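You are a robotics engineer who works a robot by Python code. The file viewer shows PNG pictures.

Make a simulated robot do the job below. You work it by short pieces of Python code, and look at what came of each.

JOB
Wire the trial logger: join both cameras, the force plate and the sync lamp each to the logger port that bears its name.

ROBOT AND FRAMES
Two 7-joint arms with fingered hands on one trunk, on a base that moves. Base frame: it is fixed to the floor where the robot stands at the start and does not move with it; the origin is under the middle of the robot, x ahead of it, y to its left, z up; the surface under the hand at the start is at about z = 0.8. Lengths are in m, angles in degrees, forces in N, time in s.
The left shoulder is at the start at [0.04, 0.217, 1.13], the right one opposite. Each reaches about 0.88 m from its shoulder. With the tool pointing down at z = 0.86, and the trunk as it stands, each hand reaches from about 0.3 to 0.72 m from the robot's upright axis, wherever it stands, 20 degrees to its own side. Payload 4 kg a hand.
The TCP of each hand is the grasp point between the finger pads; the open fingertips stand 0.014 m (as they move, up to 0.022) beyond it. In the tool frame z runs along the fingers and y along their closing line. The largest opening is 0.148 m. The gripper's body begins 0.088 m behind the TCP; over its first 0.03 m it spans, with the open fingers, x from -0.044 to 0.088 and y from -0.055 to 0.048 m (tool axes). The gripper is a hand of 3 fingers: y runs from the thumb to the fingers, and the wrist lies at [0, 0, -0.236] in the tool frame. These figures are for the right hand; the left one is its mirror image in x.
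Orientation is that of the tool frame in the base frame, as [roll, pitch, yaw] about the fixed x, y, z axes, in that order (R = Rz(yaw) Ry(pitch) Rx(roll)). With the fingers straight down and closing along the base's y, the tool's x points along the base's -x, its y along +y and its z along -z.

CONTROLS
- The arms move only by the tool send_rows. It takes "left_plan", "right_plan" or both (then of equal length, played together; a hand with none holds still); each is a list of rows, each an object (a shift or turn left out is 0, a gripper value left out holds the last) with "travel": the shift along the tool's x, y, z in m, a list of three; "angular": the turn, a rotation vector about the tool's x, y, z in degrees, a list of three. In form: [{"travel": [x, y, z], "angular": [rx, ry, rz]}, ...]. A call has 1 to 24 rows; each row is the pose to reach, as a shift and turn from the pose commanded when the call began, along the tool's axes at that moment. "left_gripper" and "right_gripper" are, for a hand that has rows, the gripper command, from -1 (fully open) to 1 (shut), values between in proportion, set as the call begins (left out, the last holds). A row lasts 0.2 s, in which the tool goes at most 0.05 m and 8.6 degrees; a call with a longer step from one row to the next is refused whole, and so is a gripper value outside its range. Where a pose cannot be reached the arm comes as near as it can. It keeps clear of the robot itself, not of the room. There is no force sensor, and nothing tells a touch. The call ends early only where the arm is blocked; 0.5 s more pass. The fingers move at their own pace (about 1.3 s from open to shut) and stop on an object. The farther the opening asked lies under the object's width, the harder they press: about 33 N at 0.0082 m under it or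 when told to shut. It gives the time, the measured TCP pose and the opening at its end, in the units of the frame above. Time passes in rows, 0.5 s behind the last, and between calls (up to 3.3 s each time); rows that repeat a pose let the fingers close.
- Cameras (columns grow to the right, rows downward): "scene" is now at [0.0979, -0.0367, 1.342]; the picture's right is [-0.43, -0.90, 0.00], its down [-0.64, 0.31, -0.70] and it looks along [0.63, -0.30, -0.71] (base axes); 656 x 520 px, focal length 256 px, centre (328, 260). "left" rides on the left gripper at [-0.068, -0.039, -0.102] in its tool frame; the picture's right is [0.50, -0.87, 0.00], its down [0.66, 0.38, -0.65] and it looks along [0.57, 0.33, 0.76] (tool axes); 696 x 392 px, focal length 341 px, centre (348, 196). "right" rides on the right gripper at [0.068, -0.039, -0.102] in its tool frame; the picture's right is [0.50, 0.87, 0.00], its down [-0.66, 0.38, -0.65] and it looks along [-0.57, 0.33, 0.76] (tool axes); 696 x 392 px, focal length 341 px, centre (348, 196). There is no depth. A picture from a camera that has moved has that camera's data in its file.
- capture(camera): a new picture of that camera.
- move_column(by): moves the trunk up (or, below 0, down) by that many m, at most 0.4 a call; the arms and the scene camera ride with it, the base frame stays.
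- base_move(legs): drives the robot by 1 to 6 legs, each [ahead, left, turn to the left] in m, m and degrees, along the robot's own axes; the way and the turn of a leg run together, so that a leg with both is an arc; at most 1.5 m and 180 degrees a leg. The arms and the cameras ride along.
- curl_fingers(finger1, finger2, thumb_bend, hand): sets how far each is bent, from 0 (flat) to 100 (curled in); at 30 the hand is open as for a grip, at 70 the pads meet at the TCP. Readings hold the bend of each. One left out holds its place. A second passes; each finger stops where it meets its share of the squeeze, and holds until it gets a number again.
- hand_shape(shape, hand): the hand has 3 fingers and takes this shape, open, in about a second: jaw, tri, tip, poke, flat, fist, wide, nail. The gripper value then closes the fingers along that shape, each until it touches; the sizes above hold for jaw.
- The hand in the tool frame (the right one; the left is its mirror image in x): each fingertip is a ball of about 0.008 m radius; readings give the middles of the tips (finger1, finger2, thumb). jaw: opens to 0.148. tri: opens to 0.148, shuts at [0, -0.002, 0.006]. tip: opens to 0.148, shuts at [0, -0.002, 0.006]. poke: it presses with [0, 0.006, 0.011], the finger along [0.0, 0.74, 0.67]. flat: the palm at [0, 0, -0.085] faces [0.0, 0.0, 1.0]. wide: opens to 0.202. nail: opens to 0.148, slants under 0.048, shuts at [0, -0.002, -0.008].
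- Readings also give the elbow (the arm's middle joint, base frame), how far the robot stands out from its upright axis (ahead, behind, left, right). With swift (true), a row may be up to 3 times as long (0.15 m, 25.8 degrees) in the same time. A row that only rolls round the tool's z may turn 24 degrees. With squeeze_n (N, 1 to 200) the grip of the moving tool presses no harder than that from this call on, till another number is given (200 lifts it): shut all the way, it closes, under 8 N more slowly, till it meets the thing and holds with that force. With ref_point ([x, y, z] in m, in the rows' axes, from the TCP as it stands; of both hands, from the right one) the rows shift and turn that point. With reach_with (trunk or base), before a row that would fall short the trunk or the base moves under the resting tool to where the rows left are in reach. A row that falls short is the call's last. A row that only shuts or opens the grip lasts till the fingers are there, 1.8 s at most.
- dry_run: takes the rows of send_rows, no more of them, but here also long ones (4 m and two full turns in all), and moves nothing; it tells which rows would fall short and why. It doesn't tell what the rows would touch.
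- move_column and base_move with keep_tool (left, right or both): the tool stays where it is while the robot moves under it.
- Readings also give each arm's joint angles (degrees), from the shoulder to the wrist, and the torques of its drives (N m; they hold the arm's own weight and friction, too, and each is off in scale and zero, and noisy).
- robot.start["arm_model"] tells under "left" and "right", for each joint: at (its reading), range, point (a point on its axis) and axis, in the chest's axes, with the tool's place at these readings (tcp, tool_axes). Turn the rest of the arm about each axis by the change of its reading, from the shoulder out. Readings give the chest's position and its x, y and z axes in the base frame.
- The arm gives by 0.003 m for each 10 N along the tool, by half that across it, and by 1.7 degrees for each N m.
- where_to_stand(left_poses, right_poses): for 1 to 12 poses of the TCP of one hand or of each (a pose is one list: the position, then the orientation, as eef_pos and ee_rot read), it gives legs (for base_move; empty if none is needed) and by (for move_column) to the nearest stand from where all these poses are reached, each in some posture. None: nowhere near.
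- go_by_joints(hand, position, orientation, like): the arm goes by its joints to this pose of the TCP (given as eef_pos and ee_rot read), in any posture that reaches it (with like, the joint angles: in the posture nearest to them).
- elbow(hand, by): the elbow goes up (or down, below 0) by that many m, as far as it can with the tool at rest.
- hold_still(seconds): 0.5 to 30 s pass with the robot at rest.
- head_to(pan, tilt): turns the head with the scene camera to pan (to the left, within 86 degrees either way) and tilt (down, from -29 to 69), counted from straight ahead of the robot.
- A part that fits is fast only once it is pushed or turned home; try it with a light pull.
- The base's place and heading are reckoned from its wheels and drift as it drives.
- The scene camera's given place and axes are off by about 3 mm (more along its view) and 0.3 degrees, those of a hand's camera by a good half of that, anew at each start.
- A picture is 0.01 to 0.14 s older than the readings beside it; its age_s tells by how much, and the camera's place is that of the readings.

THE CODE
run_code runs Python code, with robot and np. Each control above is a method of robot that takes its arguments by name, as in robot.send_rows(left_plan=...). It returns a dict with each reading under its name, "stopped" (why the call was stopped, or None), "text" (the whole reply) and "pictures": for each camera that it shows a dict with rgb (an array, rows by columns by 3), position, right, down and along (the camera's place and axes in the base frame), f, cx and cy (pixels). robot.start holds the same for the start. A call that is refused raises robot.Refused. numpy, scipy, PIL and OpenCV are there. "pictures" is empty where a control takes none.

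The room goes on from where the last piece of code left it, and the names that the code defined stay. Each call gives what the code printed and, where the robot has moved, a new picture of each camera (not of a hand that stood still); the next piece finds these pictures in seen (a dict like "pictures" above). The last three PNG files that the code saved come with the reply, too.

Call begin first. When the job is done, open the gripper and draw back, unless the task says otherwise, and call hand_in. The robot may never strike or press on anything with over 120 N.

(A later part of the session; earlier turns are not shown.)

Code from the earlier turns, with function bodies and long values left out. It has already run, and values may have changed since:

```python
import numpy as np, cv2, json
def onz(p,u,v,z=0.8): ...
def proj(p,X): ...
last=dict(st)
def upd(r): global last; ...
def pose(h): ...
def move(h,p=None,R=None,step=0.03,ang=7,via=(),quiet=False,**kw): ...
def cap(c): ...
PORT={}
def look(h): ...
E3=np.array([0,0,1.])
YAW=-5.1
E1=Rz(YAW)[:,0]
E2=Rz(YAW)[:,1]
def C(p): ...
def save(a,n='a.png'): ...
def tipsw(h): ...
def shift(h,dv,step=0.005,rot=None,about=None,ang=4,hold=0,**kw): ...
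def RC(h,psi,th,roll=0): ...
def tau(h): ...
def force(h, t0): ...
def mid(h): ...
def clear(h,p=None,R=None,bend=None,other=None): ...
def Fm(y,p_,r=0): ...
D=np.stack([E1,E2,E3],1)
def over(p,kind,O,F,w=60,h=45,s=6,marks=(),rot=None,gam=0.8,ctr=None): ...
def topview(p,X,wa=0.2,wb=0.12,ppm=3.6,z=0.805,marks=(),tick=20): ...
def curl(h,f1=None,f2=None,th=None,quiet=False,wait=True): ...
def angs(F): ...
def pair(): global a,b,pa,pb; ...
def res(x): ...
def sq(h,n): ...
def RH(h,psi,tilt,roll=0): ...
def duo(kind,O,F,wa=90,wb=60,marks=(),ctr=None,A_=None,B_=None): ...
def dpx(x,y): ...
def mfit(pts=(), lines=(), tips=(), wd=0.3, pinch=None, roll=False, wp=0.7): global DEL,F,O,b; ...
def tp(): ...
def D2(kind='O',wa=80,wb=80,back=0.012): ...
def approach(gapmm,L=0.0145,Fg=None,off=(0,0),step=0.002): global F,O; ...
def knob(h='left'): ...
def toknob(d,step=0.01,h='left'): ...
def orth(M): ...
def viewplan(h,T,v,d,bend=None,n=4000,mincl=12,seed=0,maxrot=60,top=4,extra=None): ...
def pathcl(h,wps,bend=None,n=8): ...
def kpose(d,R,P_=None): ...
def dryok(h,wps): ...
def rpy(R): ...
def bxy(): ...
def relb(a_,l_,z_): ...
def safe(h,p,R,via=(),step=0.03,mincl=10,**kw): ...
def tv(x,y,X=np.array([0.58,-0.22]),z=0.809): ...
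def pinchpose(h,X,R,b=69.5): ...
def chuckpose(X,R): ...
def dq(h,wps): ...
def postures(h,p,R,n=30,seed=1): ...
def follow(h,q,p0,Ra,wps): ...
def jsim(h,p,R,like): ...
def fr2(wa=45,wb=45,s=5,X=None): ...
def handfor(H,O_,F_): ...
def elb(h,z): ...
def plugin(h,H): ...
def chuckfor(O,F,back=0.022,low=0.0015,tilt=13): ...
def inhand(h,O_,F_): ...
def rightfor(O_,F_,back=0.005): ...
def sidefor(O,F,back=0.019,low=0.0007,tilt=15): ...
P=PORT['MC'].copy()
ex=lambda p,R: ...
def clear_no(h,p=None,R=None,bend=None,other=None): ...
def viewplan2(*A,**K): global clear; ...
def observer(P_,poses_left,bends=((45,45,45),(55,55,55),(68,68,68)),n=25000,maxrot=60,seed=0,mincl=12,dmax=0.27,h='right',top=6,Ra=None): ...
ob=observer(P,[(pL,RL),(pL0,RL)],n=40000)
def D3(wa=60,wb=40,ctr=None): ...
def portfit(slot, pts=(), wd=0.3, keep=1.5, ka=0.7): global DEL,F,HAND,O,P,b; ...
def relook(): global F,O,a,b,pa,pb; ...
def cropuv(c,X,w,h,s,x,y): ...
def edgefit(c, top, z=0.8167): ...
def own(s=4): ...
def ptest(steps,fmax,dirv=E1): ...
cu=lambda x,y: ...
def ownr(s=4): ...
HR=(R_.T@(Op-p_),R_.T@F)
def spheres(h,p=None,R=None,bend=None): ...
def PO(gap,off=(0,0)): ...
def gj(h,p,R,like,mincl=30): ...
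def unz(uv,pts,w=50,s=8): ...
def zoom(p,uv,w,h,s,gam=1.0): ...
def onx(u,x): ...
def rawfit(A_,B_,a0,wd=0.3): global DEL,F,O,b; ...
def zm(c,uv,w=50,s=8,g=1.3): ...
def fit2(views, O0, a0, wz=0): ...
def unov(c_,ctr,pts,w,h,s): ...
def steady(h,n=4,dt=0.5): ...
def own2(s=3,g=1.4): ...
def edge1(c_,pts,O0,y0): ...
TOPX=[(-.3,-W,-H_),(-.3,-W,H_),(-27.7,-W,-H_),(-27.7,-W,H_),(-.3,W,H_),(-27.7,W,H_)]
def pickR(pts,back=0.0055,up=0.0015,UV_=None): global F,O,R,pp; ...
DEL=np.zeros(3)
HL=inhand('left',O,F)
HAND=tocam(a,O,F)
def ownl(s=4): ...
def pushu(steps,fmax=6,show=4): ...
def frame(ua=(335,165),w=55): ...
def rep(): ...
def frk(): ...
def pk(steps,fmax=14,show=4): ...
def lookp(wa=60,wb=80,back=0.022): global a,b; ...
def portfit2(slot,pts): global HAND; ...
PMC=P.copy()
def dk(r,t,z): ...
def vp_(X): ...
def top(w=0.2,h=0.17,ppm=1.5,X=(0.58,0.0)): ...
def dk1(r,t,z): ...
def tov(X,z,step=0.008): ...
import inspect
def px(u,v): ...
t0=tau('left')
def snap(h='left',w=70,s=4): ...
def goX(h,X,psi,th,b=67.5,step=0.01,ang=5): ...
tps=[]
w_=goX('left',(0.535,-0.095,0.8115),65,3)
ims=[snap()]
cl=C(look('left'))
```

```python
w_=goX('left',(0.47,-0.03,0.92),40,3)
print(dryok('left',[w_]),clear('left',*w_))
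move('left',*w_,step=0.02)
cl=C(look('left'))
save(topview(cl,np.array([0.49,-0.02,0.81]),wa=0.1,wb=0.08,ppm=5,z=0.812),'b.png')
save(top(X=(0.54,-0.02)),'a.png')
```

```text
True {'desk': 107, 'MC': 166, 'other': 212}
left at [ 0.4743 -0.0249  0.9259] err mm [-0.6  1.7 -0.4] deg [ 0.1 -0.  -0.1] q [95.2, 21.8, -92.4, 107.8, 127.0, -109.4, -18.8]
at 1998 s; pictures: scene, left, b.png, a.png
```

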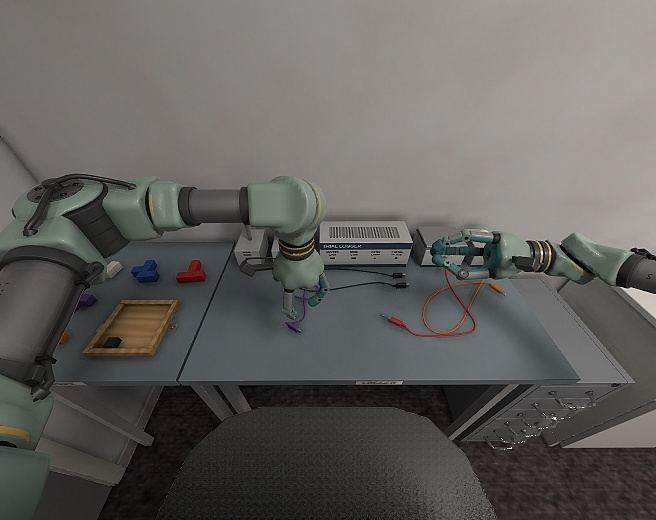

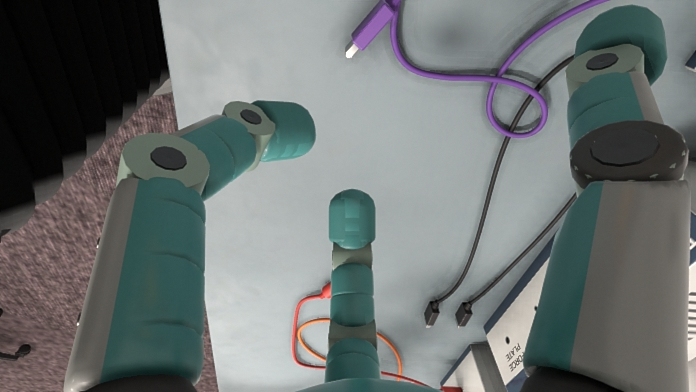

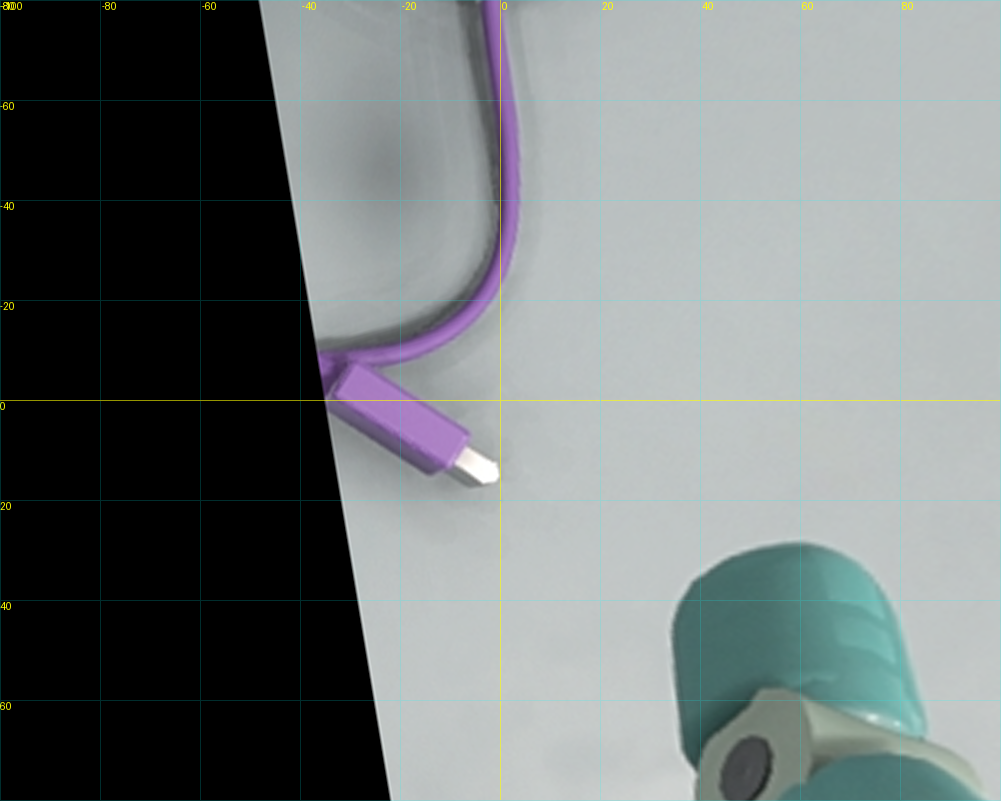

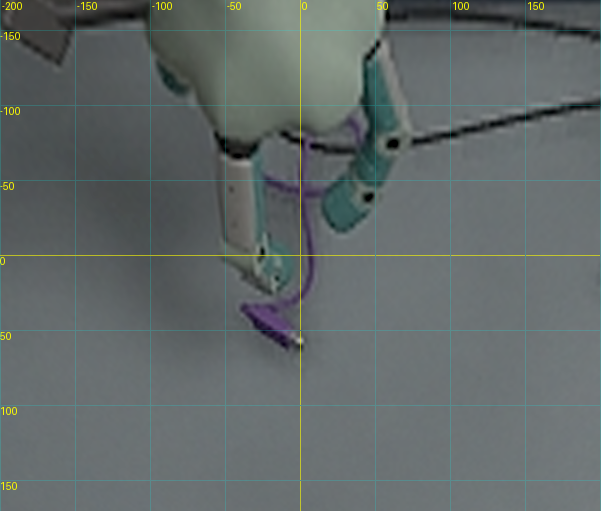

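```python
import dis,types
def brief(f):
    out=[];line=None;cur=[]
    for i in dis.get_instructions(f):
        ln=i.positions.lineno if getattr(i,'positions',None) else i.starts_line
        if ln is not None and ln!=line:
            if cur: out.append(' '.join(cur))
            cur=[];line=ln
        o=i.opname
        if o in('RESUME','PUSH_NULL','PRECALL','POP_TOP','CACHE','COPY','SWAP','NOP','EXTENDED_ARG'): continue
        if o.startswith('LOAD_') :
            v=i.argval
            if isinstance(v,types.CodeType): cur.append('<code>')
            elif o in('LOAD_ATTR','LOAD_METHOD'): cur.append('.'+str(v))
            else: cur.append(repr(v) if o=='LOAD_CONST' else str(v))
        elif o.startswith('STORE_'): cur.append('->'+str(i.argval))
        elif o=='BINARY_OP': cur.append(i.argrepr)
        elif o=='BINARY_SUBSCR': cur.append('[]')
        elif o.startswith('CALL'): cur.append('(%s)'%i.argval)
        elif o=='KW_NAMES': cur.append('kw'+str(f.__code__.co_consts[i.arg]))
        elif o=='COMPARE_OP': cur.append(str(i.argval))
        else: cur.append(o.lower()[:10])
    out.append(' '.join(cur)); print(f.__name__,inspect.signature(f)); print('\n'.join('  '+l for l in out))
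for f in (pickR,edgefit,RC,RH,Fm,sidefor,pair,D2,mfit,steady): brief(f)
print(TOPX)
```

```text
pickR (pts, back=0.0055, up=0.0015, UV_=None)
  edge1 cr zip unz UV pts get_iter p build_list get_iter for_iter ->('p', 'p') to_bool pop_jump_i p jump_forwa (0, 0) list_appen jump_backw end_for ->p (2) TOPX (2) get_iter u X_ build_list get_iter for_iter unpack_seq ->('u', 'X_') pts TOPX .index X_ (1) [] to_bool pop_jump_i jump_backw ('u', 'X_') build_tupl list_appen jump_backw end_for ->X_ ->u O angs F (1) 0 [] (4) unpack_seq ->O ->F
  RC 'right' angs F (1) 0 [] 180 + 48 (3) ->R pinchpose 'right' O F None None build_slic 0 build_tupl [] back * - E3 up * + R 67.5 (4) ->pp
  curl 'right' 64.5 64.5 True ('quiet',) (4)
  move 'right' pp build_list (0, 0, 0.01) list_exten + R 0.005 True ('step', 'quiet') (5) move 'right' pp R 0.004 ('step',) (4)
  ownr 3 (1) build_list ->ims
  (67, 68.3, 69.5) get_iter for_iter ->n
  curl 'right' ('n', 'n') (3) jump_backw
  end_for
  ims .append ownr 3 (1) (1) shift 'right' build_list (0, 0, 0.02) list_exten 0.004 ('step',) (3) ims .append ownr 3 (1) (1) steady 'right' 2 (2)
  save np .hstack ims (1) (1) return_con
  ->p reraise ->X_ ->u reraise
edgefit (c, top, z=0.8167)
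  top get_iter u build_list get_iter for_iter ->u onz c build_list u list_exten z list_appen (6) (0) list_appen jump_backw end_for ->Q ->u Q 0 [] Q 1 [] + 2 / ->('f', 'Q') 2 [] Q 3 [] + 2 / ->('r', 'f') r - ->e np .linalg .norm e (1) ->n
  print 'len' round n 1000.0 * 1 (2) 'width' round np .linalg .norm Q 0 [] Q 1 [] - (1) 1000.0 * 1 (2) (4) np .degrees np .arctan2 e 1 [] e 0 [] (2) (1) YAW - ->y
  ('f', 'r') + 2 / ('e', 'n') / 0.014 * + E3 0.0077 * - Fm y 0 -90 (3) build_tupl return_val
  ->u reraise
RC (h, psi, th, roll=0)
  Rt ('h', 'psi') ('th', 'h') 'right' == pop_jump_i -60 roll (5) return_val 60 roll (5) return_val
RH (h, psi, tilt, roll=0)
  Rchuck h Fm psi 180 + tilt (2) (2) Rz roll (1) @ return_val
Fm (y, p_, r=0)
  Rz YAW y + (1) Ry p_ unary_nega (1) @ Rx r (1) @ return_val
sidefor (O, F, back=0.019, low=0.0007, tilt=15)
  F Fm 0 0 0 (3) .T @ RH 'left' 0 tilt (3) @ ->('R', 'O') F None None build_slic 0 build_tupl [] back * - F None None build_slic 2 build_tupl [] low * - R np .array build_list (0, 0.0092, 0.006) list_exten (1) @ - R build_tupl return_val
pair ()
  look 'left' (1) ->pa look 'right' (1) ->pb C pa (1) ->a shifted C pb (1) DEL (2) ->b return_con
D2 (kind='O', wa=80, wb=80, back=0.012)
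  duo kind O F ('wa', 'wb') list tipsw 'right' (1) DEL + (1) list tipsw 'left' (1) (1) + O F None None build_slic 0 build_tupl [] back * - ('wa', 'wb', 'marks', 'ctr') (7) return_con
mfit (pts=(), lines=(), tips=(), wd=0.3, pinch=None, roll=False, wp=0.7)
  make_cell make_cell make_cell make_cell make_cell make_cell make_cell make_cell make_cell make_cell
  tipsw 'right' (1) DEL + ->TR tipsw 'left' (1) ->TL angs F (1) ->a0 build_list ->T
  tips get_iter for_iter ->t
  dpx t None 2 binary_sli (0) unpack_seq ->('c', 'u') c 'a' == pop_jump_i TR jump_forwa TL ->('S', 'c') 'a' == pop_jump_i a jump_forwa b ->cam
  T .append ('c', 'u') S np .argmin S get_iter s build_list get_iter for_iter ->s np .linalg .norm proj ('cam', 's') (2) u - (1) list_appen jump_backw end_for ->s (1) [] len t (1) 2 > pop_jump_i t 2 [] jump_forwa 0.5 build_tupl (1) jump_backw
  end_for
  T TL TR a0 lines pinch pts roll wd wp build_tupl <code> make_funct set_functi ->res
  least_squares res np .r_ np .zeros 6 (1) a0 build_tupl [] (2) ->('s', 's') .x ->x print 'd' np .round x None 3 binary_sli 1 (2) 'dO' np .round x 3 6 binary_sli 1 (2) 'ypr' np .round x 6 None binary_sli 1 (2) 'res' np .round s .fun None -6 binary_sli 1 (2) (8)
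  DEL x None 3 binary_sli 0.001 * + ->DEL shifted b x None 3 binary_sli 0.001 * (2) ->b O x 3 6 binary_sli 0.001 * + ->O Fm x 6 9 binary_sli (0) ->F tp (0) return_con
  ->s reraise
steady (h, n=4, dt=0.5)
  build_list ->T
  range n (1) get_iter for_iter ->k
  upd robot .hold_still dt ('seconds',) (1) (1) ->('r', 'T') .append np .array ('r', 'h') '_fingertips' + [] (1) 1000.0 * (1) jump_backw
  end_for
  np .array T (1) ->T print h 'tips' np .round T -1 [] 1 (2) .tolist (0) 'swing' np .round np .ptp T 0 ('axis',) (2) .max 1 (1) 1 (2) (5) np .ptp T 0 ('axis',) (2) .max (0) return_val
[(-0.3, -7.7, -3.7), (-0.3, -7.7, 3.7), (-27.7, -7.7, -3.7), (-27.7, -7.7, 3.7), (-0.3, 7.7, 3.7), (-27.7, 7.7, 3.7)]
at 1998 s; pictures: none, as the robot has not moved
```

```python
for f in (edge1,duo,approach,pushu,portfit,portfit2,relook,lookp,frame,frk,pk,knob,kpose,toknob,PO,relb,inhand,plugin,handfor,tp,elb,gj,look,C,fr2,own2,ownr,tov): brief(f)
```

```text
r') pop_jump_i ('O', 'F') None None build_slic 0 build_tupl [] 0.004 * - jump_forwa ctr ->ctr
  over ('A_', 'kind') ('O', 'F') wa int 360 sa / (1) ('sa', 'marks') ctr False ('w', 'h', 's', 'marks', 'ctr', 'rot') (10) ->A over ('B_', 'kind') ('O', 'F') wb int 360 sb / (1) ('sb', 'marks') ctr False ('w', 'h', 's', 'marks', 'ctr', 'rot') (10) ->B
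  DU .update ('A_', 'B_') ctr .copy (0) ('wa', 'wb') ('sa', 'sb') A .shape 1 [] ('A', 'B', 'ctr', 'wa', 'wb', 'sa', 'sb', 'off') (8)
  min len A (1) len B (1) (2) ->n save np .hstack A None n binary_sli B None n binary_sli build_list (1) (1) return_con
approach (gapmm, L=0.0145, Fg=None, off=(0, 0), step=0.002)
  O F None None build_slic 0 build_tupl [] L * + ->tip P E1 gapmm * 0.001 * - E2 off 0 [] * E3 off 1 [] * + 0.001 * + tip - ->dv
  Fg pop_jump_i None jump_forwa Rot .from_matrix Fg F .T @ (1) .as_rotvec True ('degrees',) (1) ->rv
  print 'move' np .round dv D @ 1000.0 * 1 (2) rv pop_jump_i None jump_forwa np .round rv D @ 1 (2) (3)
  shift 'left' ('dv', 'step') ('rv', 'tip') 2 ('step', 'rot', 'about', 'ang') (6) return_con
pushu (steps, fmax=6, show=4)
  build_list ->ims
  steps get_iter for_iter ->d
  shift 'left' D np .array d (1) @ 0.001 * 0.0015 ('step',) (3) force 'left' t0 (2) ->F_
  print 'mid' np .round mid 'left' (1) P - D @ 1000.0 * 1 (2) 'F' np .round F_ 1 (2) np .round np .array last 'left_fingertips' [] (1) 1000.0 * 1 (2) .tolist (0) (5) ims .append frame (0) (1)
  np .linalg .norm F_ (1) fmax > pop_jump_i last .get 'stopped' (1) to_bool pop_jump_i jump_backw jump_forwa
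  end_for
  save np .hstack ('ims', 'show') unary_nega None binary_sli (1) (1) return_con
portfit (slot, pts=(), wd=0.3, keep=1.5, ka=0.7)
  make_cell make_cell make_cell make_cell make_cell make_cell make_cell
  fromcam a build_list HAND list_exten (6) (0) unpack_seq ->O0 ->F0 angs F0 (1) ->a0
  slot get_iter t build_list get_iter for_iter ->t dpx t None 2 binary_sli (0) np .array 0 t 2 [] 0 [] 0.0067 * t 2 [] 1 [] 0.00295 * build_list (1) build_tupl list_appen jump_backw end_for ->t ->S pts get_iter t build_list get_iter for_iter ->t dpx t None 2 binary_sli (0) np .array t 2 [] (1) 0.001 * len t (1) 3 > pop_jump_i t 3 [] jump_forwa 1 build_tupl list_appen jump_backw end_for ->t ->U
  O0 S U a0 ka keep wd build_tupl <code> make_funct set_functi ->res
  least_squares res np .r_ np .zeros 9 (1) a0 build_tupl [] (2) ->('s', 's') .x ->x
  DEL x None 3 binary_sli 0.001 * + ->DEL shifted b x None 3 binary_sli 0.001 * (2) ->b P x 3 6 binary_sli 0.001 * + ->P O0 x 6 9 binary_sli 0.001 * + ->O Fm x 9 None binary_sli (0) ->F tocam a O F (3) ->HAND
  print 'res' np .round s .fun None -12 binary_sli 1 (2) '\nd' np .round x None 3 binary_sli 1 (2) 'dP' np .round x 3 6 binary_sli D @ 1 (2) 'dO' np .round x 6 9 binary_sli D @ 1 (2) 'ypr' np .round x 9 None binary_sli 1 (2) 'tip rel port' np .round O F None None build_slic 0 build_tupl [] 0.009 * + P - D @ 1000.0 * 1 (2) (12) return_con
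  ->t reraise ->t reraise
portfit2 (slot, pts)
  tocam a O F (3) ->HAND portfit ('slot', 'pts') 0.05 0.03 ('keep', 'ka') (4)
  print 'shoulder' np .round O P - D @ 1000.0 * 1 (2) 'rear end' np .round O F None None build_slic 0 build_tupl [] 0.038 * - P - D @ 1000.0 * 1 (2) 'knob' np .round knob (0) P - D @ 1000.0 * 1 (2) (6) return_con
relook ()
  b ->bo look 'left' (1) ->pa C pa (1) ->a dict bo (1) ->b cap 'right' (1) 'rgb' [] b 'rgb' ->None fromcam a build_list HAND list_exten (6) (0) unpack_seq ->O ->F print 'tip rel port' np .round O F None None build_slic 0 build_tupl [] 0.009 * + P - D @ 1000.0 * 1 (2) np .round angs F (1) 1 (2) (3) return_con
lookp (wa=60, wb=80, back=0.022)
  b ->bo C look 'left' (1) (1) ->a dict bo (1) ->b cap 'right' (1) 'rgb' [] b 'rgb' ->None
  duo 'U' O F ('wa', 'wb') list P SLOT D .T @ + (1) knob (0) build_list + P E1 back * - ('wa', 'wb', 'marks', 'ctr') (7) return_con
frame (ua=(335, 165), w=55)
  cap 'left' (1) ->l dict b (1) ->r cap 'right' (1) 'rgb' [] r 'rgb' ->None
  zoom ('l', 'ua') w 55 4 (5) ->A np .clip zoom r proj r P E1 0.02 * - (2) w 42 4 (5) 1.45 * 0 255 (3) .astype np .uint8 (1) ->B
  np .vstack ('A', 'B') build_list (1) return_val
frk ()
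  cap 'left' (1) ->l dict b (1) ->r cap 'right' (1) 'rgb' [] r 'rgb' ->None
  zoom l (368, 128) 55 45 4 (5) ->A np .clip zoom r proj r P E1 0.026 * - (2) 73 56 3 (5) 1.4 * 0 255 (3) .astype np .uint8 (1) ->B
  np .vstack A np .pad B ((0, 0), (0, 2), (0, 0)) (2) build_list (1) return_val
pk (steps, fmax=14, show=4)
  build_list ->ims
  steps get_iter for_iter ->d
  shift 'left' D np .array d (1) @ 0.001 * 0.0015 ('step',) (3) force 'left' t0 (2) ->F_
  print 'knob' np .round knob (0) P - D @ 1000.0 * 1 (2) 'F' np .round F_ 1 (2) (4) ims .append frk (0) (1)
  np .linalg .norm F_ (1) fmax > pop_jump_i last .get 'stopped' (1) to_bool pop_jump_i jump_backw jump_forwa
  end_for
  save np .hstack ('ims', 'show') unary_nega None binary_sli (1) (1) return_con
knob (h='left')
  tipsw h (1) .mean 0 (1) return_val
kpose (d, R, P_=None)
  P_ pop_jump_i P jump_forwa P_ D np .array d (1) @ 0.001 * + R kt @ - return_val
toknob (d, step=0.01, h='left')
  shift h P D np .array d (1) @ 0.001 * + knob h (1) - step ('step',) (3) return_con
PO (gap, off=(0, 0))
  P E1 gap 9.5 + * 0.001 * - E2 off 0 [] * 0.001 * + E3 off 1 [] * 0.001 * + return_val
relb (a_, l_, z_)
  bxy (0) E1 a_ * + E2 l_ * + E3 z_ * + return_val
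inhand (h, O_, F_)
  pose h (1) unpack_seq ->('p_', 'R_') R_ .T ('O_', 'p_') - h 'right' == pop_jump_i DEL jump_forwa 0 - @ R_ .T F_ @ build_tupl return_val
plugin (h, H)
  pose h (1) unpack_seq ->('p_', 'R_') ('p_', 'R_') H 0 [] @ + h 'right' == pop_jump_i DEL jump_forwa 0 + ('R_', 'H') 1 [] @ build_tupl return_val
handfor (H, O_, F_)
  ('F_', 'H') 1 [] .T @ ->('R', 'O_') ('R', 'H') 0 [] @ - R build_tupl return_val
tp ()
  print 'right tips' np .round tipsw 'right' (1) DEL + O - F @ 1000.0 * 1 (2) .tolist (0) '\nleft tips' np .round tipsw 'left' (1) O - F @ 1000.0 * 1 (2) .tolist (0) (4) return_con
elb (h, z)
  z last h '_elbow' + [] 2 [] - ->by
  abs by (1) 0.01 > pop_jump_i upd robot .elbow h float by (1) ('hand', 'by') (2) (1)
  print '  elbow' last h '_elbow' + [] last h '_joint angles' + [] (3) return_con
gj (h, p, R, like, mincl=30)
  jsim ('h', 'p') ('R', 'like') (4) unpack_seq ->('q1', 'c')
  min c .values (0) (1) mincl < pop_jump_i print 'NOT CLEAR' (1) return_con
  upd robot .go_by_joints ('h', 'p') get_iter v build_list get_iter for_iter ->v float v (1) list_appen jump_backw end_for ->v rpy R (1) get_iter v build_list get_iter for_iter ->v float v (1) list_appen jump_backw end_for ->v q1 get_iter v build_list get_iter for_iter ->v float v (1) list_appen jump_backw end_for ->v ('hand', 'position', 'orientation', 'like') (4) (1) ->r print h pose h (1) 0 [] last h '_joint angles' + [] last h '_elbow' + [] r .get 'stopped' (1) (5) return_con ->v reraise ->v reraise ->v reraise
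look (h)
  upd robot .hold_still 0.5 ('seconds',) (1) (1) cap h (1) ->p dict p (1) ->p pose h (1) p 'eef' ->None list last h '_joint angles' + [] (1) p 'q' ->None ('h', 'p') 'hand' ->None p return_val
C (p)
  corr p HE p 'hand' [] [] (2) return_val
fr2 (wa=45, wb=45, s=5, X=None)
  X pop_jump_i O F None None build_slic 0 build_tupl [] 0.012 * - jump_forwa X ->X
  dict a (1) ->l cap 'left' (1) 'rgb' [] l 'rgb' ->None dict b (1) ->r cap 'right' (1) 'rgb' [] r 'rgb' ->None
  np .vstack crop ('l', 'X') wa 36 s (5) np .clip crop ('r', 'X') wb 36 s (5) 1.3 * 0 255 (3) .astype np .uint8 (1) build_list (1) return_val
own2 (s=3, g=1.4)
  zm cap 'right' (1) (375, 165) 65 ('s', 'g') ('w', 's', 'g') (5) return_val
ownr (s=4)
  np .clip cv2 .resize cap 'right' (1) 'rgb' [] 95 215 build_slic 295 405 build_slic build_tupl [] None ('s', 's') cv2 .INTER_CUBIC ('fx', 'fy', 'interpolation') (5) 1.3 * 0 255 (3) .astype np .uint8 (1) return_val
tov (X, z, step=0.008)
  X mid 'left' (1) - ->('dv', 'z') tipsw 'left' (1) None 2 build_slic 2 build_tupl [] .min (0) - dv 2 ->None shift 'left' ('dv', 'step') ('step',) (3) return_con
at 1998 s; pictures: none, as the robot has not moved
```

```python
for f in (observer,viewplan,over,move,shift,curl,sq,force,pinchpose,dpx): brief(f)
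print(HR,HL,HAND,DEL,P,PMC)
print(ob)
```

```text
->p spheres h p R bend (4) None 12 binary_sli ->S
  np .clip S None None build_slic None 3 build_slic build_tupl [] cp - v unary_nega @ 0 d (3) ->t np .linalg .norm S None None build_slic None 3 build_slic build_tupl [] cp - np .outer t v (2) + 1 ('axis',) (2) 0.012 - .min (0) ->occ
  occ 0.012 < pop_jump_i jump_backw
  clear h p R bend (4) ->cl
  min cl .values (0) (1) mincl < pop_jump_i jump_backw
  extra pop_jump_i extra p R (2) to_bool pop_jump_i jump_backw
  res .append np .degrees np .linalg .norm Rot .from_matrix R Ra .T @ (1) .as_rotvec (0) (1) (1) p R u cl build_tupl (1) jump_backw
  end_for
  res .sort <code> make_funct ('key',) (1)
  res None top binary_sli get_iter for_iter ->r_ print round r_ 0 [] (1) np .round r_ 1 [] 3 (2) np .round r_ 3 [] (1) r_ 4 [] (4) jump_backw end_for
  res None top binary_sli return_val
over (p, kind, O, F, w=60, h=45, s=6, marks=(), rot=None, gam=0.8, ctr=None)
  make_cell make_cell make_cell make_cell make_cell make_cell
  proj p ctr pop_jump_i np .array O (1) F None None build_slic 0 build_tupl [] 0.004 * - jump_forwa ctr (2) ->c int round c 0 [] (1) (1) int round c 1 [] (1) (1) ->u ->v
  np .ascontiguousarray zoom p u v build_tupl w h s gam ('gam',) (6) (1) .copy (0) ->im
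  np .percentile im 0.5 99.5 build_list (2) unpack_seq ->('l', 'h_') np .clip im .astype float (1) l 0.7 * - ('h_', 'l') 0.7 * - / 250 * 0 255 (3) .astype np .uint8 (1) ->im
  h p s u v w build_tupl <code> make_funct set_functi ->f
  kind to_bool pop_jump_i
  parts kind (1) get_iter for_iter ->P_
  cv2 .convexHull f P_ F .T @ O + (1) .astype np .float32 (1) (1) ->hull
  cv2 .polylines im np .round hull 16 * (1) .astype np .int32 (1) build_list True (0, 255, 0) 1 cv2 .LINE_AA 4 (7) jump_backw
  end_for
  marks get_iter for_iter ->M
  cv2 .drawMarker im tuple <code> make_funct f np .array M (1) (1) get_iter (0) (1) (255, 255, 0) cv2 .MARKER_CROSS 12 1 (6) jump_backw
  end_for
  rot pop_jump_i p 'down' [] 2 [] 0.7 > ->rot
  rot to_bool pop_jump_i im None None -1 build_slic None None -1 build_slic build_tupl [] .copy (0) return_val im return_val
move (h, p=None, R=None, step=0.03, ang=7, via=(), quiet=False, **kw)
  pose h (1) unpack_seq ->('p0', 'Ra')
  p pop_jump_i p0 jump_forwa np .array p float (2) ->('p', 'R') pop_jump_i Ra jump_forwa R ->R
  build_list ->('poses', 'p0') Ra ->('b', 'a')
  list via (1) ('p', 'R') build_tupl build_list + get_iter for_iter unpack_seq ->('pp', 'RR')
  np .array pp float (2) ->('pp', 'poses') interp ('a', 'b') ('pp', 'RR') ('step', 'ang') (6) += ->('poses', 'pp') RR ->('b', 'a') jump_backw
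  end_for
  send ('h', 'poses') build_tupl build_map kw dict_merge (1) ->r
  pose h (1) unpack_seq ->q ->Q
  quiet to_bool pop_jump_i print h 'at' q 'err mm' np .round q p - 1000.0 * 1 (2) 'deg' np .round Rot .from_matrix Q R .T @ (1) .as_rotvec True ('degrees',) (1) 1 (2) 'q' last h '_joint angles' + [] (9)
  r return_val
shift (h, dv, step=0.005, rot=None, about=None, ang=4, hold=0, **kw)
  pose h (1) unpack_seq ->('p0', 'Ra') np .array dv float (2) ->dv
  rot pop_jump_i interp ('p0', 'Ra') ('p0', 'dv') + ('Ra', 'step') ang (6) ->poses jump_forwa
  np .radians rot (1) ->('rv', 'about') pop_jump_i p0 jump_forwa np .array about (1) ->c
  max 1 int np .ceil max np .linalg .norm dv (1) np .linalg .norm np .cross ('rv', 'p0') c - (2) (1) + step / np .linalg .norm rot (1) ang / (2) (1) (1) (2) ->n
  build_list ->poses
  range 1 n 1 + (2) get_iter for_iter ->k
  Rot .from_rotvec ('rv', 'k') * n / (1) .as_matrix (0) ->('Q', 'poses') .append ('c', 'Q') ('p0', 'c') - @ + ('dv', 'k') * n / + ('Q', 'Ra') @ build_tupl (1) jump_backw
  end_for
  send ('h', 'poses') poses -1 [] build_list hold * + build_tupl build_map kw dict_merge (1) return_val
curl (h, f1=None, f2=None, th=None, quiet=False, wait=True)
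  make_cell
  dict ('f1', 'f2') th ('finger1', 'finger2', 'thumb_bend') (3) .items (0) get_iter k v build_map get_iter for_iter unpack_seq ->('k', 'v') v pop_jump_i jump_backw ('k', 'v') map_add jump_backw end_for ->kw ->k ->v
  max h build_tupl <code> make_funct set_functi enumerate ('f1', 'f2') th build_tupl (1) get_iter (0) (1) ->far
  upd robot .curl_fingers () 'hand' h build_map kw dict_merge (1) (1) ->r
  wait to_bool pop_jump_i upd robot .hold_still far 14 > pop_jump_i 1.5 jump_forwa 0.7 ('seconds',) (1) (1) ->r
  quiet to_bool pop_jump_i print 'bend' r h '_bend' + [] 'tips' np .round np .array r h '_fingertips' + [] (1) 1000.0 * 1 (2) .tolist (0) (4)
  r return_val
  ->v ->k reraise
sq (h, n)
  upd robot .send_rows () build_map h '_plan' + build_list (0, 0, 0) list_exten build_list (0, 0, 0) list_exten ('travel', 'angular') build_cons build_list build_map dict_merge 'squeeze_n' n build_map dict_merge (1) (1) ->('r', 'r') return_val
force (h, t0)
  jac h tipsw h (1) None 2 binary_sli .mean 0 (1) (2) ->J np .linalg .lstsq J SIG None None build_slic None build_tupl [] / tau h (1) t0 - SIG / None ('rcond',) (3) 0 [] unary_nega ->F
  np .array F E1 @ F E2 @ F 2 [] build_list (1) return_val
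pinchpose (h, X, R, b=69.5)
  np .interp b build_list (60, 63, 65, 66, 67, 68, 69, 70) list_exten build_list (26.5, 21, 17.3, 15.3, 13.4, 11.6, 10, 8) list_exten (3) 0.001 * ->r_
  np .array X (1) R np .array 0 0.5 r_ * 0.006 build_list (1) @ - return_val
dpx (x, y)
  x DU 'off' [] < pop_jump_i 'a' px DU 'A' [] DU 'ctr' [] ('x', 'y') DU 'wa' [] DU 'sa' [] (6) build_tupl return_val 'b' px DU 'B' [] DU 'ctr' [] x DU 'off' [] - y DU 'wb' [] DU 'sb' [] (6) build_tupl return_val
(array([0.0003, 0.0085, 0.0033]), array([[-0.0062,  0.0035,  1.    ],
       [ 0.6691,  0.7431,  0.0015],
       [-0.7431,  0.6691, -0.0069]])) (array([0.0013, 0.0044, 0.0279]), array([[ 0.0674, -0.9814, -0.1799],
       [-0.2983,  0.1522, -0.9423],
       [ 0.9521,  0.1172, -0.2825]])) (array([ 0.0169, -0.0463,  0.1645]), array([[ 0.3502, -0.4921,  0.797 ],
       [-0.7509, -0.6562, -0.0752],
       [ 0.56  , -0.5721, -0.5993]])) [0.0014 0.0019 0.0023] [0.7109 0.0257 0.8407] [0.7109 0.0257 0.8407]
[(np.float64(244.61483081723074), array([ 0.5972, -0.0774,  0.8442]), array([[ 0.0654,  0.953 , -0.2958],
       [ 0.5659,  0.2088,  0.7976],
       [ 0.8219, -0.2196, -0.5256]]), (68, 68, 68), 0.2229986667160449, 58.62992607334356, 32.88526335858781, np.float64(55.45785530089403), array([622.9586, 133.9183]), {'desk': 13, 'L1': 17}), (np.float64(247.02308459219122), array([ 0.7031, -0.0665,  0.9545]), array([[-0.5623,  0.6663,  0.4897],
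       [ 0.1844, -0.4762,  0.8598],
       [ 0.8061,  0.5738,  0.1449]]), (68, 68, 68), 0.22796834568613755, 56.24613397284272, 35.0862983203189, np.float64(35.19805975745739), array([107.1066, 128.3974]), {'desk': 63, 'L1': 16}), (np.float64(248.53871795409015), array([ 0.7216, -0.0992,  0.9562]), array([[-0.4058,  0.6995,  0.5883],
       [ 0.2491, -0.5346,  0.8075],
       [ 0.8794,  0.4742,  0.0427]]), (55, 55, 55), 0.24588964295155014, 64.23511761612058, 38.167547185019956, np.float64(27.88310488081778), array([81.3878, 70.1492]), {'desk': 89, 'L1': 13}), (np.float64(248.98361326608736), array([ 0.6973, -0.0506,  0.9682]), array([[-0.6905,  0.6289,  0.3574],
       [ 0.1516, -0.3573,  0.9216],
       [ 0.7073,  0.6906,  0.1514]]), (68, 68, 68), 0.2270043731561544, 55.82222272803853, 35.80650628595826, np.float64(44.01892042971273), array([ 88.894 , 147.6353]), {'desk': 75, 'L1': 19}), (np.float64(251.5616052104768), array([ 0.7072, -0.084 ,  0.9411]), array([[-0.4752,  0.6934,  0.5416],
       [ 0.3157, -0.4402,  0.8406],
       [ 0.8213,  0.5704, -0.0098]]), (68, 68, 68), 0.2333418366010403, 58.642431687547734, 35.21657026795304, np.float64(33.2604619097981), array([141.1227,  63.6439]), {'desk': 86, 'L1': 12}), (np.float64(256.5747224429348), array([ 0.6506, -0.0579,  0.8603]), array([[ 0.4816,  0.8497,  0.2147],
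       [ 0.2281, -0.358 ,  0.9054],
       [ 0.8462, -0.3871, -0.3662]]), (68, 68, 68), 0.20770041651615018, 66.61881227734617, 38.45771670021913, np.float64(33.96729436563516), array([413.2458,  60.5314]), {'desk': 21, 'L1': 12})]
at 1998 s; pictures: none, as the robot has not moved
```

```python
def pp_(h,p,R,top=4):
    r=postures(h,p,R)
    r=sorted(r,key=lambda x:-x[1])[:top]
    for q,m,e in r: print('   ',h,np.round(q).astype(int).tolist(),round(float(m)),np.round(e,2))
    if not r: print('   ',h,'NONE')
off=0.13*E2
Ope=np.array([0.4805,-0.011,0.8087]); yawP=-128
Rp=RC('right',yawP+180,48); ppk=pinchpose('right',Ope,Rp,67.5)
print('pick now'); pp_('right',ppk,Rp)
print('pick after'); pp_('right',ppk+off,Rp)
for l_ in (0.0,0.06):
    Oh=relb(0.55,l_,0.89); Fh=Fm(-72,0,0)
    print('handover',l_); pp_('right',*handfor(HR,Oh,Fh)); pp_('left',*sidefor(Oh,Fh,0.021,0.0005,12))
print('L1'); pp_('left',*sidefor(np.array(PORT['L1'])+off-0.01*E1,D,0.021,0.0005,12))
print(PORT.keys(), last['trunk travel left (down, up)'], last['chest position'])
```

```text
pick now
    right [51, 24, -77, 120, 49, -75, -120] 24 [ 0.3  -0.41  0.93]
    right [102, 5, -142, 120, 164, 52, 110] 0 [ 0.4  -0.31  1.19]
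pick after
    right [63, 5, -91, 104, 45, -73, -104] 28 [ 0.36 -0.29  0.97]
handover 0.0
    right [59, 40, -91, 97, 42, 20, 100] 47 [ 0.27 -0.5   0.99]
    right [66, 40, -101, 97, -111, -26, -80] 46 [ 0.29 -0.49  1.01]
    right [19, 12, -15, 97, 105, -61, 46] 35 [ 0.18 -0.34  0.81]
    right [26, 26, -35, 97, -87, 39, -163] 9 [ 0.19 -0.42  0.85]
    left [48, 41, -61, 98, -71, 31, -68] 46 [0.32 0.37 0.95]
    left [46, 40, -58, 98, 123, -34, 131] 41 [0.32 0.37 0.95]
    left [85, 41, -119, 98, -123, -25, 31] 28 [0.39 0.36 1.1 ]
    left [99, -21, 147, 98, -4, -136, 73] 0 [0.41 0.02 1.17]
handover 0.06
    right [61, 33, -94, 96, -104, -18, -94] 48 [ 0.3  -0.46  0.98]
    right [56, 33, -86, 96, 54, 12, 89] 48 [ 0.29 -0.46  0.96]
    right [28, 19, -39, 96, 101, -35, 43] 42 [ 0.21 -0.38  0.84]
    right [32, 24, -48, 96, -87, 26, -155] 17 [ 0.23 -0.4   0.86]
    left [40, 44, -49, 96, -71, 44, -77] 48 [0.29 0.39 0.94]
    left [36, 42, -41, 97, 127, -49, 131] 37 [0.29 0.38 0.92]
    left [87, 47, -123, 97, -131, -33, 43] 24 [0.37 0.4  1.11]
    left [100, -12, 147, 97, -12, -137, 71] 0 [0.43 0.08 1.17]
L1
    left [41, 25, -65, 101, -5, -77, -81] 43 [0.32 0.28 0.89]
    left [41, 26, -66, 101, 132, 77, 56] 32 [0.32 0.28 0.89]
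dict_keys(['WC', 'MC', 'L1', 'L2', 'L3', 'L4', 'FP', 'SL']) [-0.311, 0.195] [0.0229, -0.0427, 1.1396]
at 1998 s; pictures: none, as the robot has not moved
```

```python
shift('left',[0,0,0.06],step=0.03)
r=upd(robot.base_move(legs=[[0,-0.13,0]]))
print(last['robot x, y, heading'],last['stopped'])
gj('left',relb(0.52,0.26,1.0),RH('left',-45,20),[79,71,-83,129,47,-34,-120])
print(last['right_joint angles'],pose('right')[0])
```

```text
[0.0031, -0.1657, -5.2] None
target q [ 53.  79. -60. 120. -87.  22. -23.] 0.0 min clear {'desk': 158, 'L1': 114, 'other': 212, 'MChead': 75, 'WChead': 98} elbow z 1.076
left [0.5443 0.0481 0.9999] [56.6, 80.0, -63.6, 120.5, -86.3, 20.4, -23.4] [0.1788, 0.394, 1.0997] None
[95.3, 67.4, -114.5, 93.6, -156.3, -61.4, -31.9] [ 0.4881 -0.4398  1.0176]
at 2008 s; pictures: scene, right, left
```

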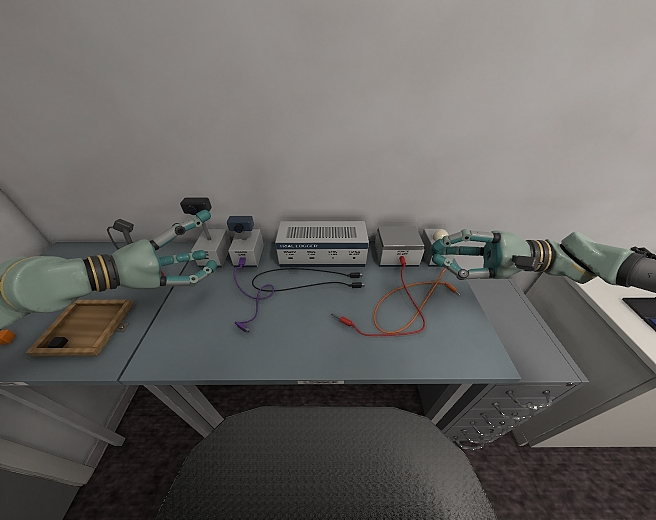

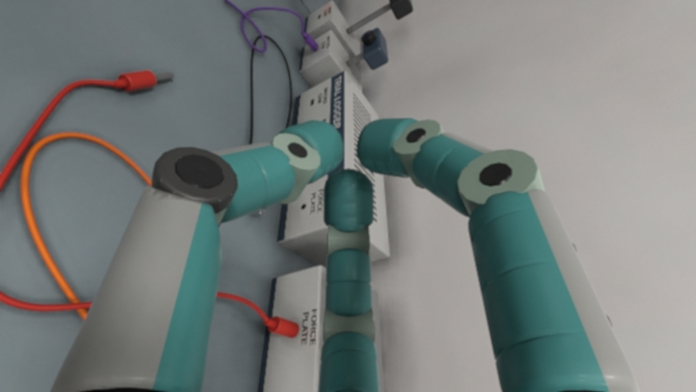

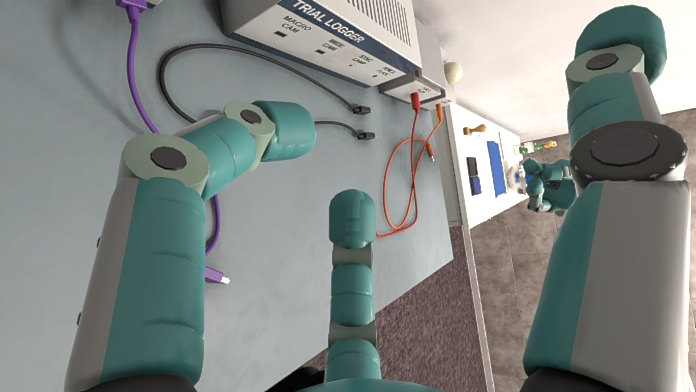

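```python
cl=C(look('left'))
for k in ('L1','L2','L3','L4'): print(k,proj(cl,np.array(PORT[k])))
save(zm(cl,proj(cl,(np.array(PORT['L1'])+np.array(PORT['L3']))/2),w=70,s=6),'a.png')
sc=cap('scene'); print('P1 from scene',onz(sc,245,328,0.809))
Rp=RC('right',yawP+180,48); ppk=pinchpose('right',Ope,Rp,67.5)
print(jsim('right',ppk+[0,0,0.08],Rp,[63,5,-91,104,45,-73,-104]))
```

```text
L1 [285.3102  32.0558]
L2 [323.9999  50.1246]
L3 [353.6806  63.9301]
L4 [377.2532  74.9529]
P1 from scene [ 0.4867 -0.0053  0.809 ]
target q [  72.    5.  -87.  110.   58.  -80. -100.] 0.0 min clear {'desk': 78, 'FP': 190, 'other': 41, 'bulb': 206, 'L1': 94} elbow z 1.03
(array([ 72.4297,   4.7335, -87.3612, 109.9095,  57.6511, -80.1373, -99.9738]), {'desk': 78, 'FP': 190, 'other': 41, 'bulb': 206, 'L1': 94})
at 2009 s; pictures: scene, a.png
```

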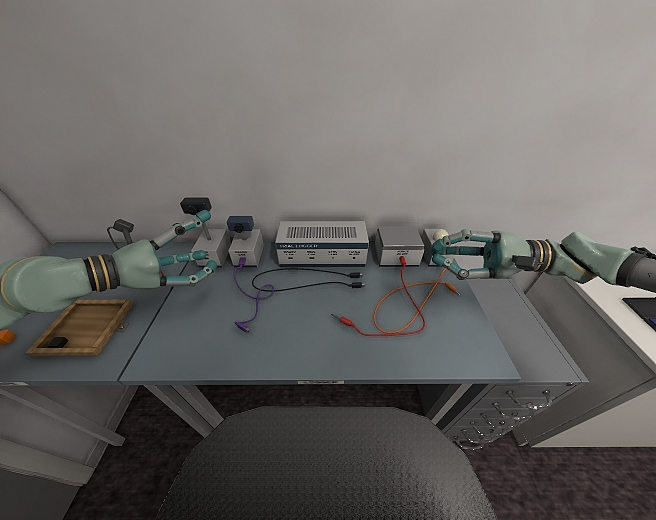

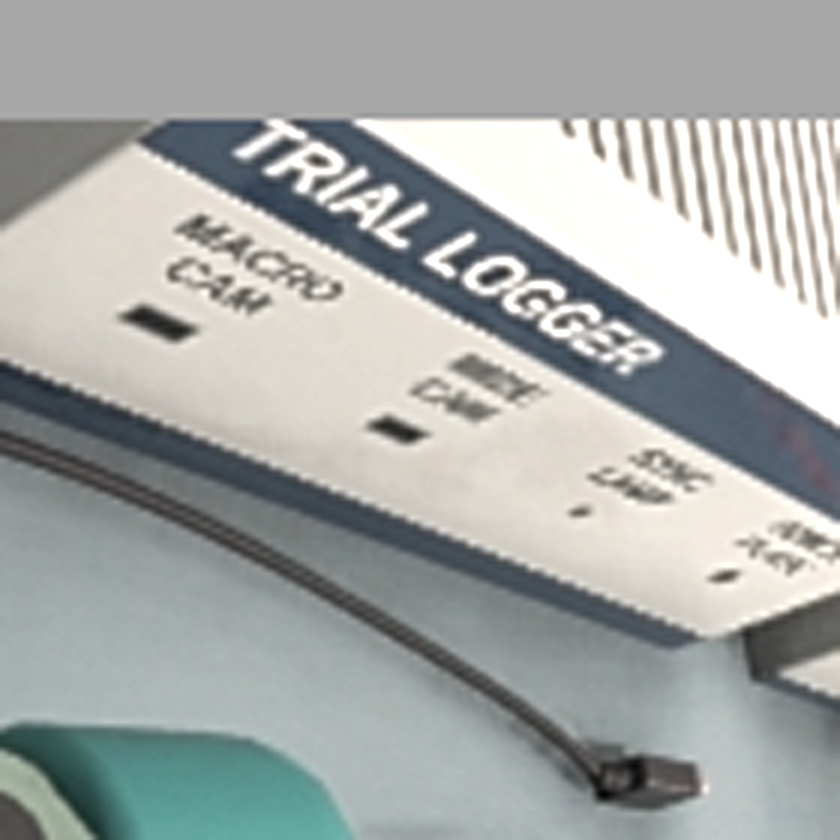

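```python
shift('left',[-0.02,0.06,0.02],step=0.03)
Ope=np.array([0.4795,-0.008,0.8087])
Rp=RC('right',yawP+180,48); ppk=pinchpose('right',Ope,Rp,67.5)
gj('right',ppk+[0,0,0.08],Rp,[63,5,-91,104,45,-73,-104])
sq('right',14)
curl('right',62,62,20)
move('right',ppk+[0,0,0.022],Rp,step=0.015)
cr=C(look('right')); UV=np.round(proj(cr,Ope+np.array([0.005,0.006,0]))).astype(int); print(UV)
save(zm(cr,UV),'a.png')
```

```text
target q [  72.    4.  -87.  110.   58.  -80. -100.] 0.0 min clear {'desk': 78, 'FP': 190, 'other': 93, 'bulb': 206, 'L1': 95} elbow z 1.03
right [ 0.4785 -0.0088  0.8985] [73.6, 4.4, -89.0, 110.8, 56.9, -80.1, -97.6] [0.3767, -0.4159, 1.0391] None
bend [62.0, 62.0, 26.0] tips [[18.8, 10.8, 6.0], [-19.2, 10.9, 4.9], [0.3, -97.2, -0.8]]
right at [ 0.4816 -0.007   0.8379] err mm [ 2.3  1.2 -1.5] deg [-0.1 -0.1  0.1] q [67.4, 4.6, -92.5, 106.3, 48.1, -74.1, -100.5]
[379 154]
at 2021 s; pictures: scene, right, left, a.png
```

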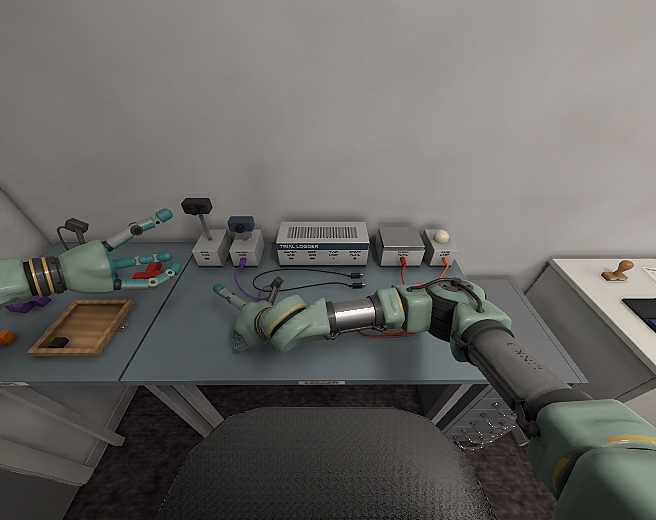

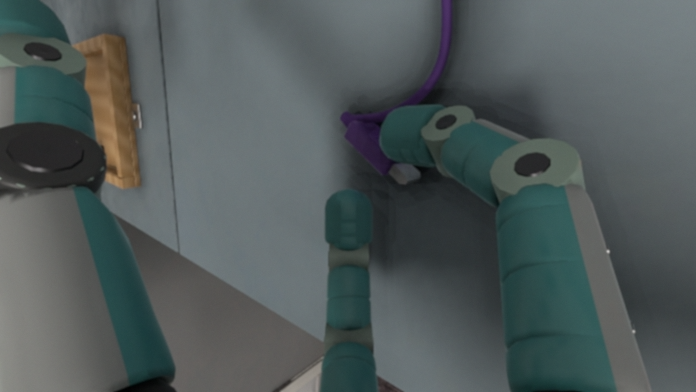

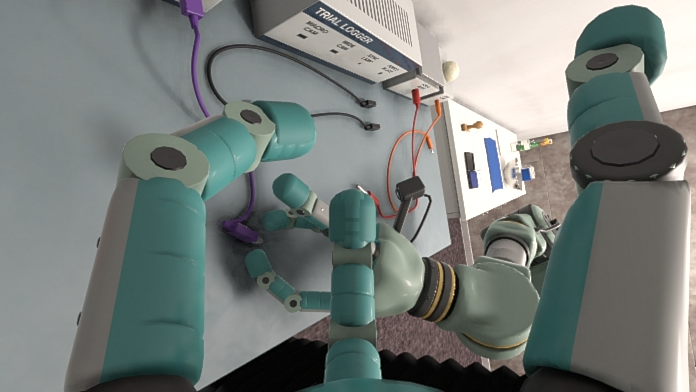

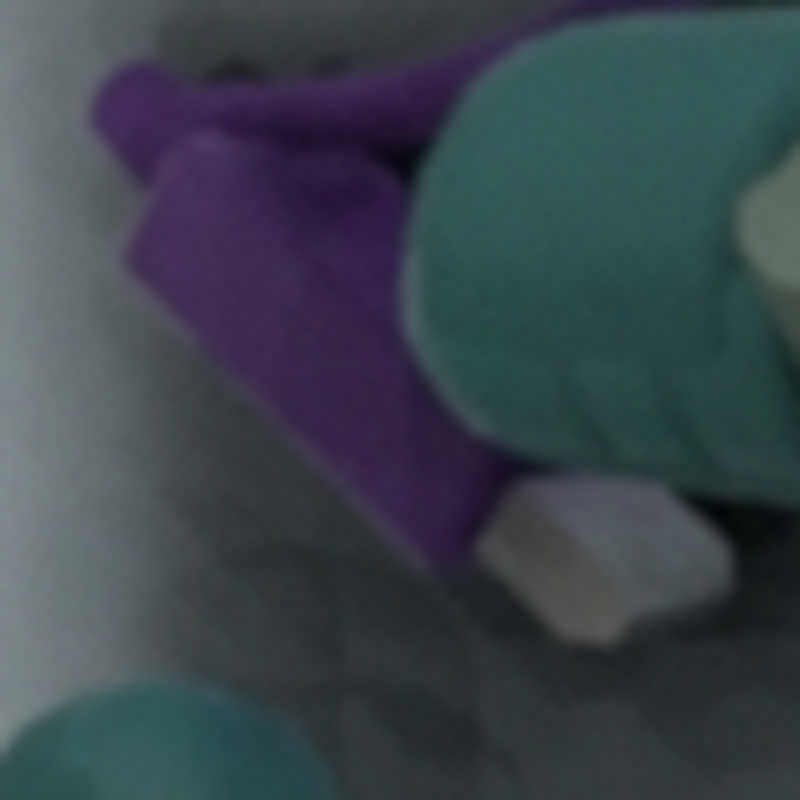

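```python
brief(edge1)
def fitE(pts,O0,y0):
    L=[(unz(UV,[p])[0],X_) for p,X_ in zip(pts,TOPX) if p is not None]
    return edge1(cr,L,O0,y0)
O,F=fitE([(435,570),None,(125,262),(200,135),None,(385,160)],Ope,yawP-YAW)
print(O,angs(F))
for q in [(385,116),(410,103),(430,85),(442,60),(447,30)]:
    print([np.round((onz(cr,q[0],q[1],z)-O)@np.c_[F[:,0],F[:,2]]*1000,1) for z in (0.803,0.808)])
save(over(cr,'U',O,F,w=60,h=55,s=7,ctr=O-0.012*F[:,0]),'a.png')
```

```text
edge1 (c_, pts, O0, y0)
  make_cell make_cell
  c_ pts build_tupl <code> make_funct set_functi ->res
  least_squares ('res', 'O0') 0 [] O0 1 [] y0 build_list build_list (0.001, 0.001, 1) list_exten ('x_scale',) (3) ->('s_', 's_') .x ->x print 'edge1' np .round x 4 (2) 'res' np .round s_ .fun 1 (2) (4) np .array x 0 [] x 1 [] 0.809 build_list (1) Fm x 2 [] 0 -90 (3) build_tupl return_val
edge1 [   0.4782   -0.0129 -125.6   ] res [ 0.9  1.2  1.6 -1.4  0.1  1.5 -2.8 -1.4]
[ 0.4782 -0.0129  0.809 ] [-125.6   -0.   -90. ]
[array([-23.5,  10.5]), array([-20.8,  12.5])]
[array([-16.7,  22.7]), array([-14.2,  24.2])]
[array([-13.8,  33.7]), array([-11.4,  34.8])]
[array([-15.8,  43.9]), array([-13.3,  44.6])]
[array([-21.5,  53.3]), array([-18.8,  53.7])]
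at 2021 s; pictures: a.png
```

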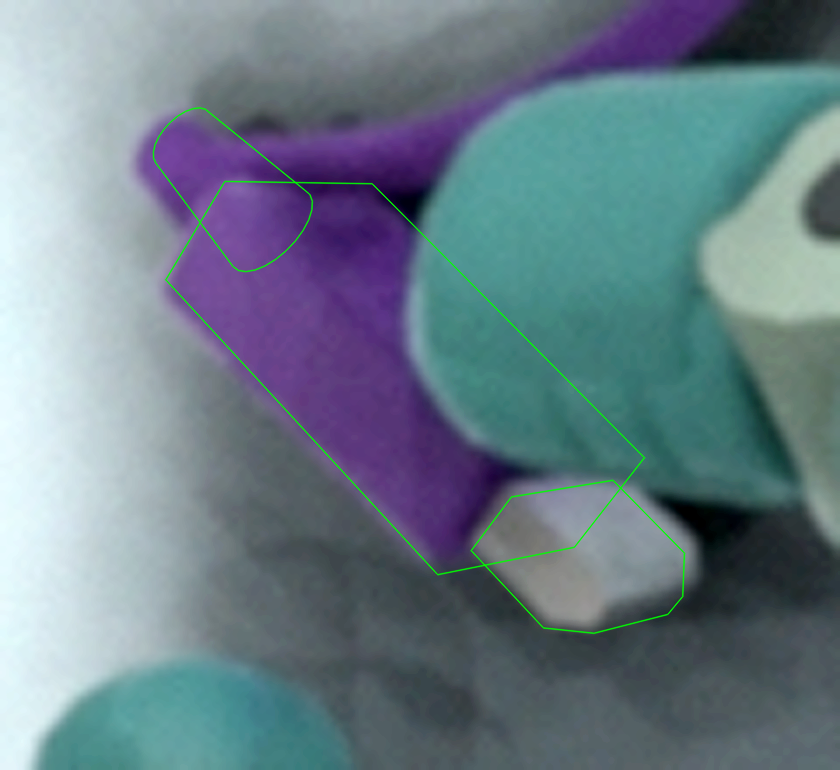

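```python
Ope=O.copy()
R=RC('right',angs(F)[0]+180,48); pp=pinchpose('right',O-F[:,0]*0.0052+E3*0.0015,R,67.5)
curl('right',64.5,64.5,quiet=True)
tr0=tau('right')
move('right',pp+[0,0,0.01]+F[:,0]*0.005,R,step=0.005,quiet=True)
move('right',pp+F[:,0]*0.005,R,step=0.004,quiet=True)
ims=[ownr(3)]
move('right',pp,R,step=0.002)
ims.append(ownr(3))
print(np.round((tipsw('right')-O)@F*1000,1),force('right',tr0))
save(np.hstack(ims),'a.png')
```

```text
right at [ 0.4813 -0.0089  0.8191] err mm [-0.2  0.2 -0.1] deg [ 0.2  0.1 -0.1] q [66.1, 5.7, -93.9, 104.5, 45.7, -68.4, -104.6]
[[ -4.1   0.7  16.2]
 [ -3.6   0.7 -16.5]
 [-69.3 -86.1   0.4]] [0.6513 2.8531 2.2088]
at 2026 s; pictures: scene, right, a.png
```

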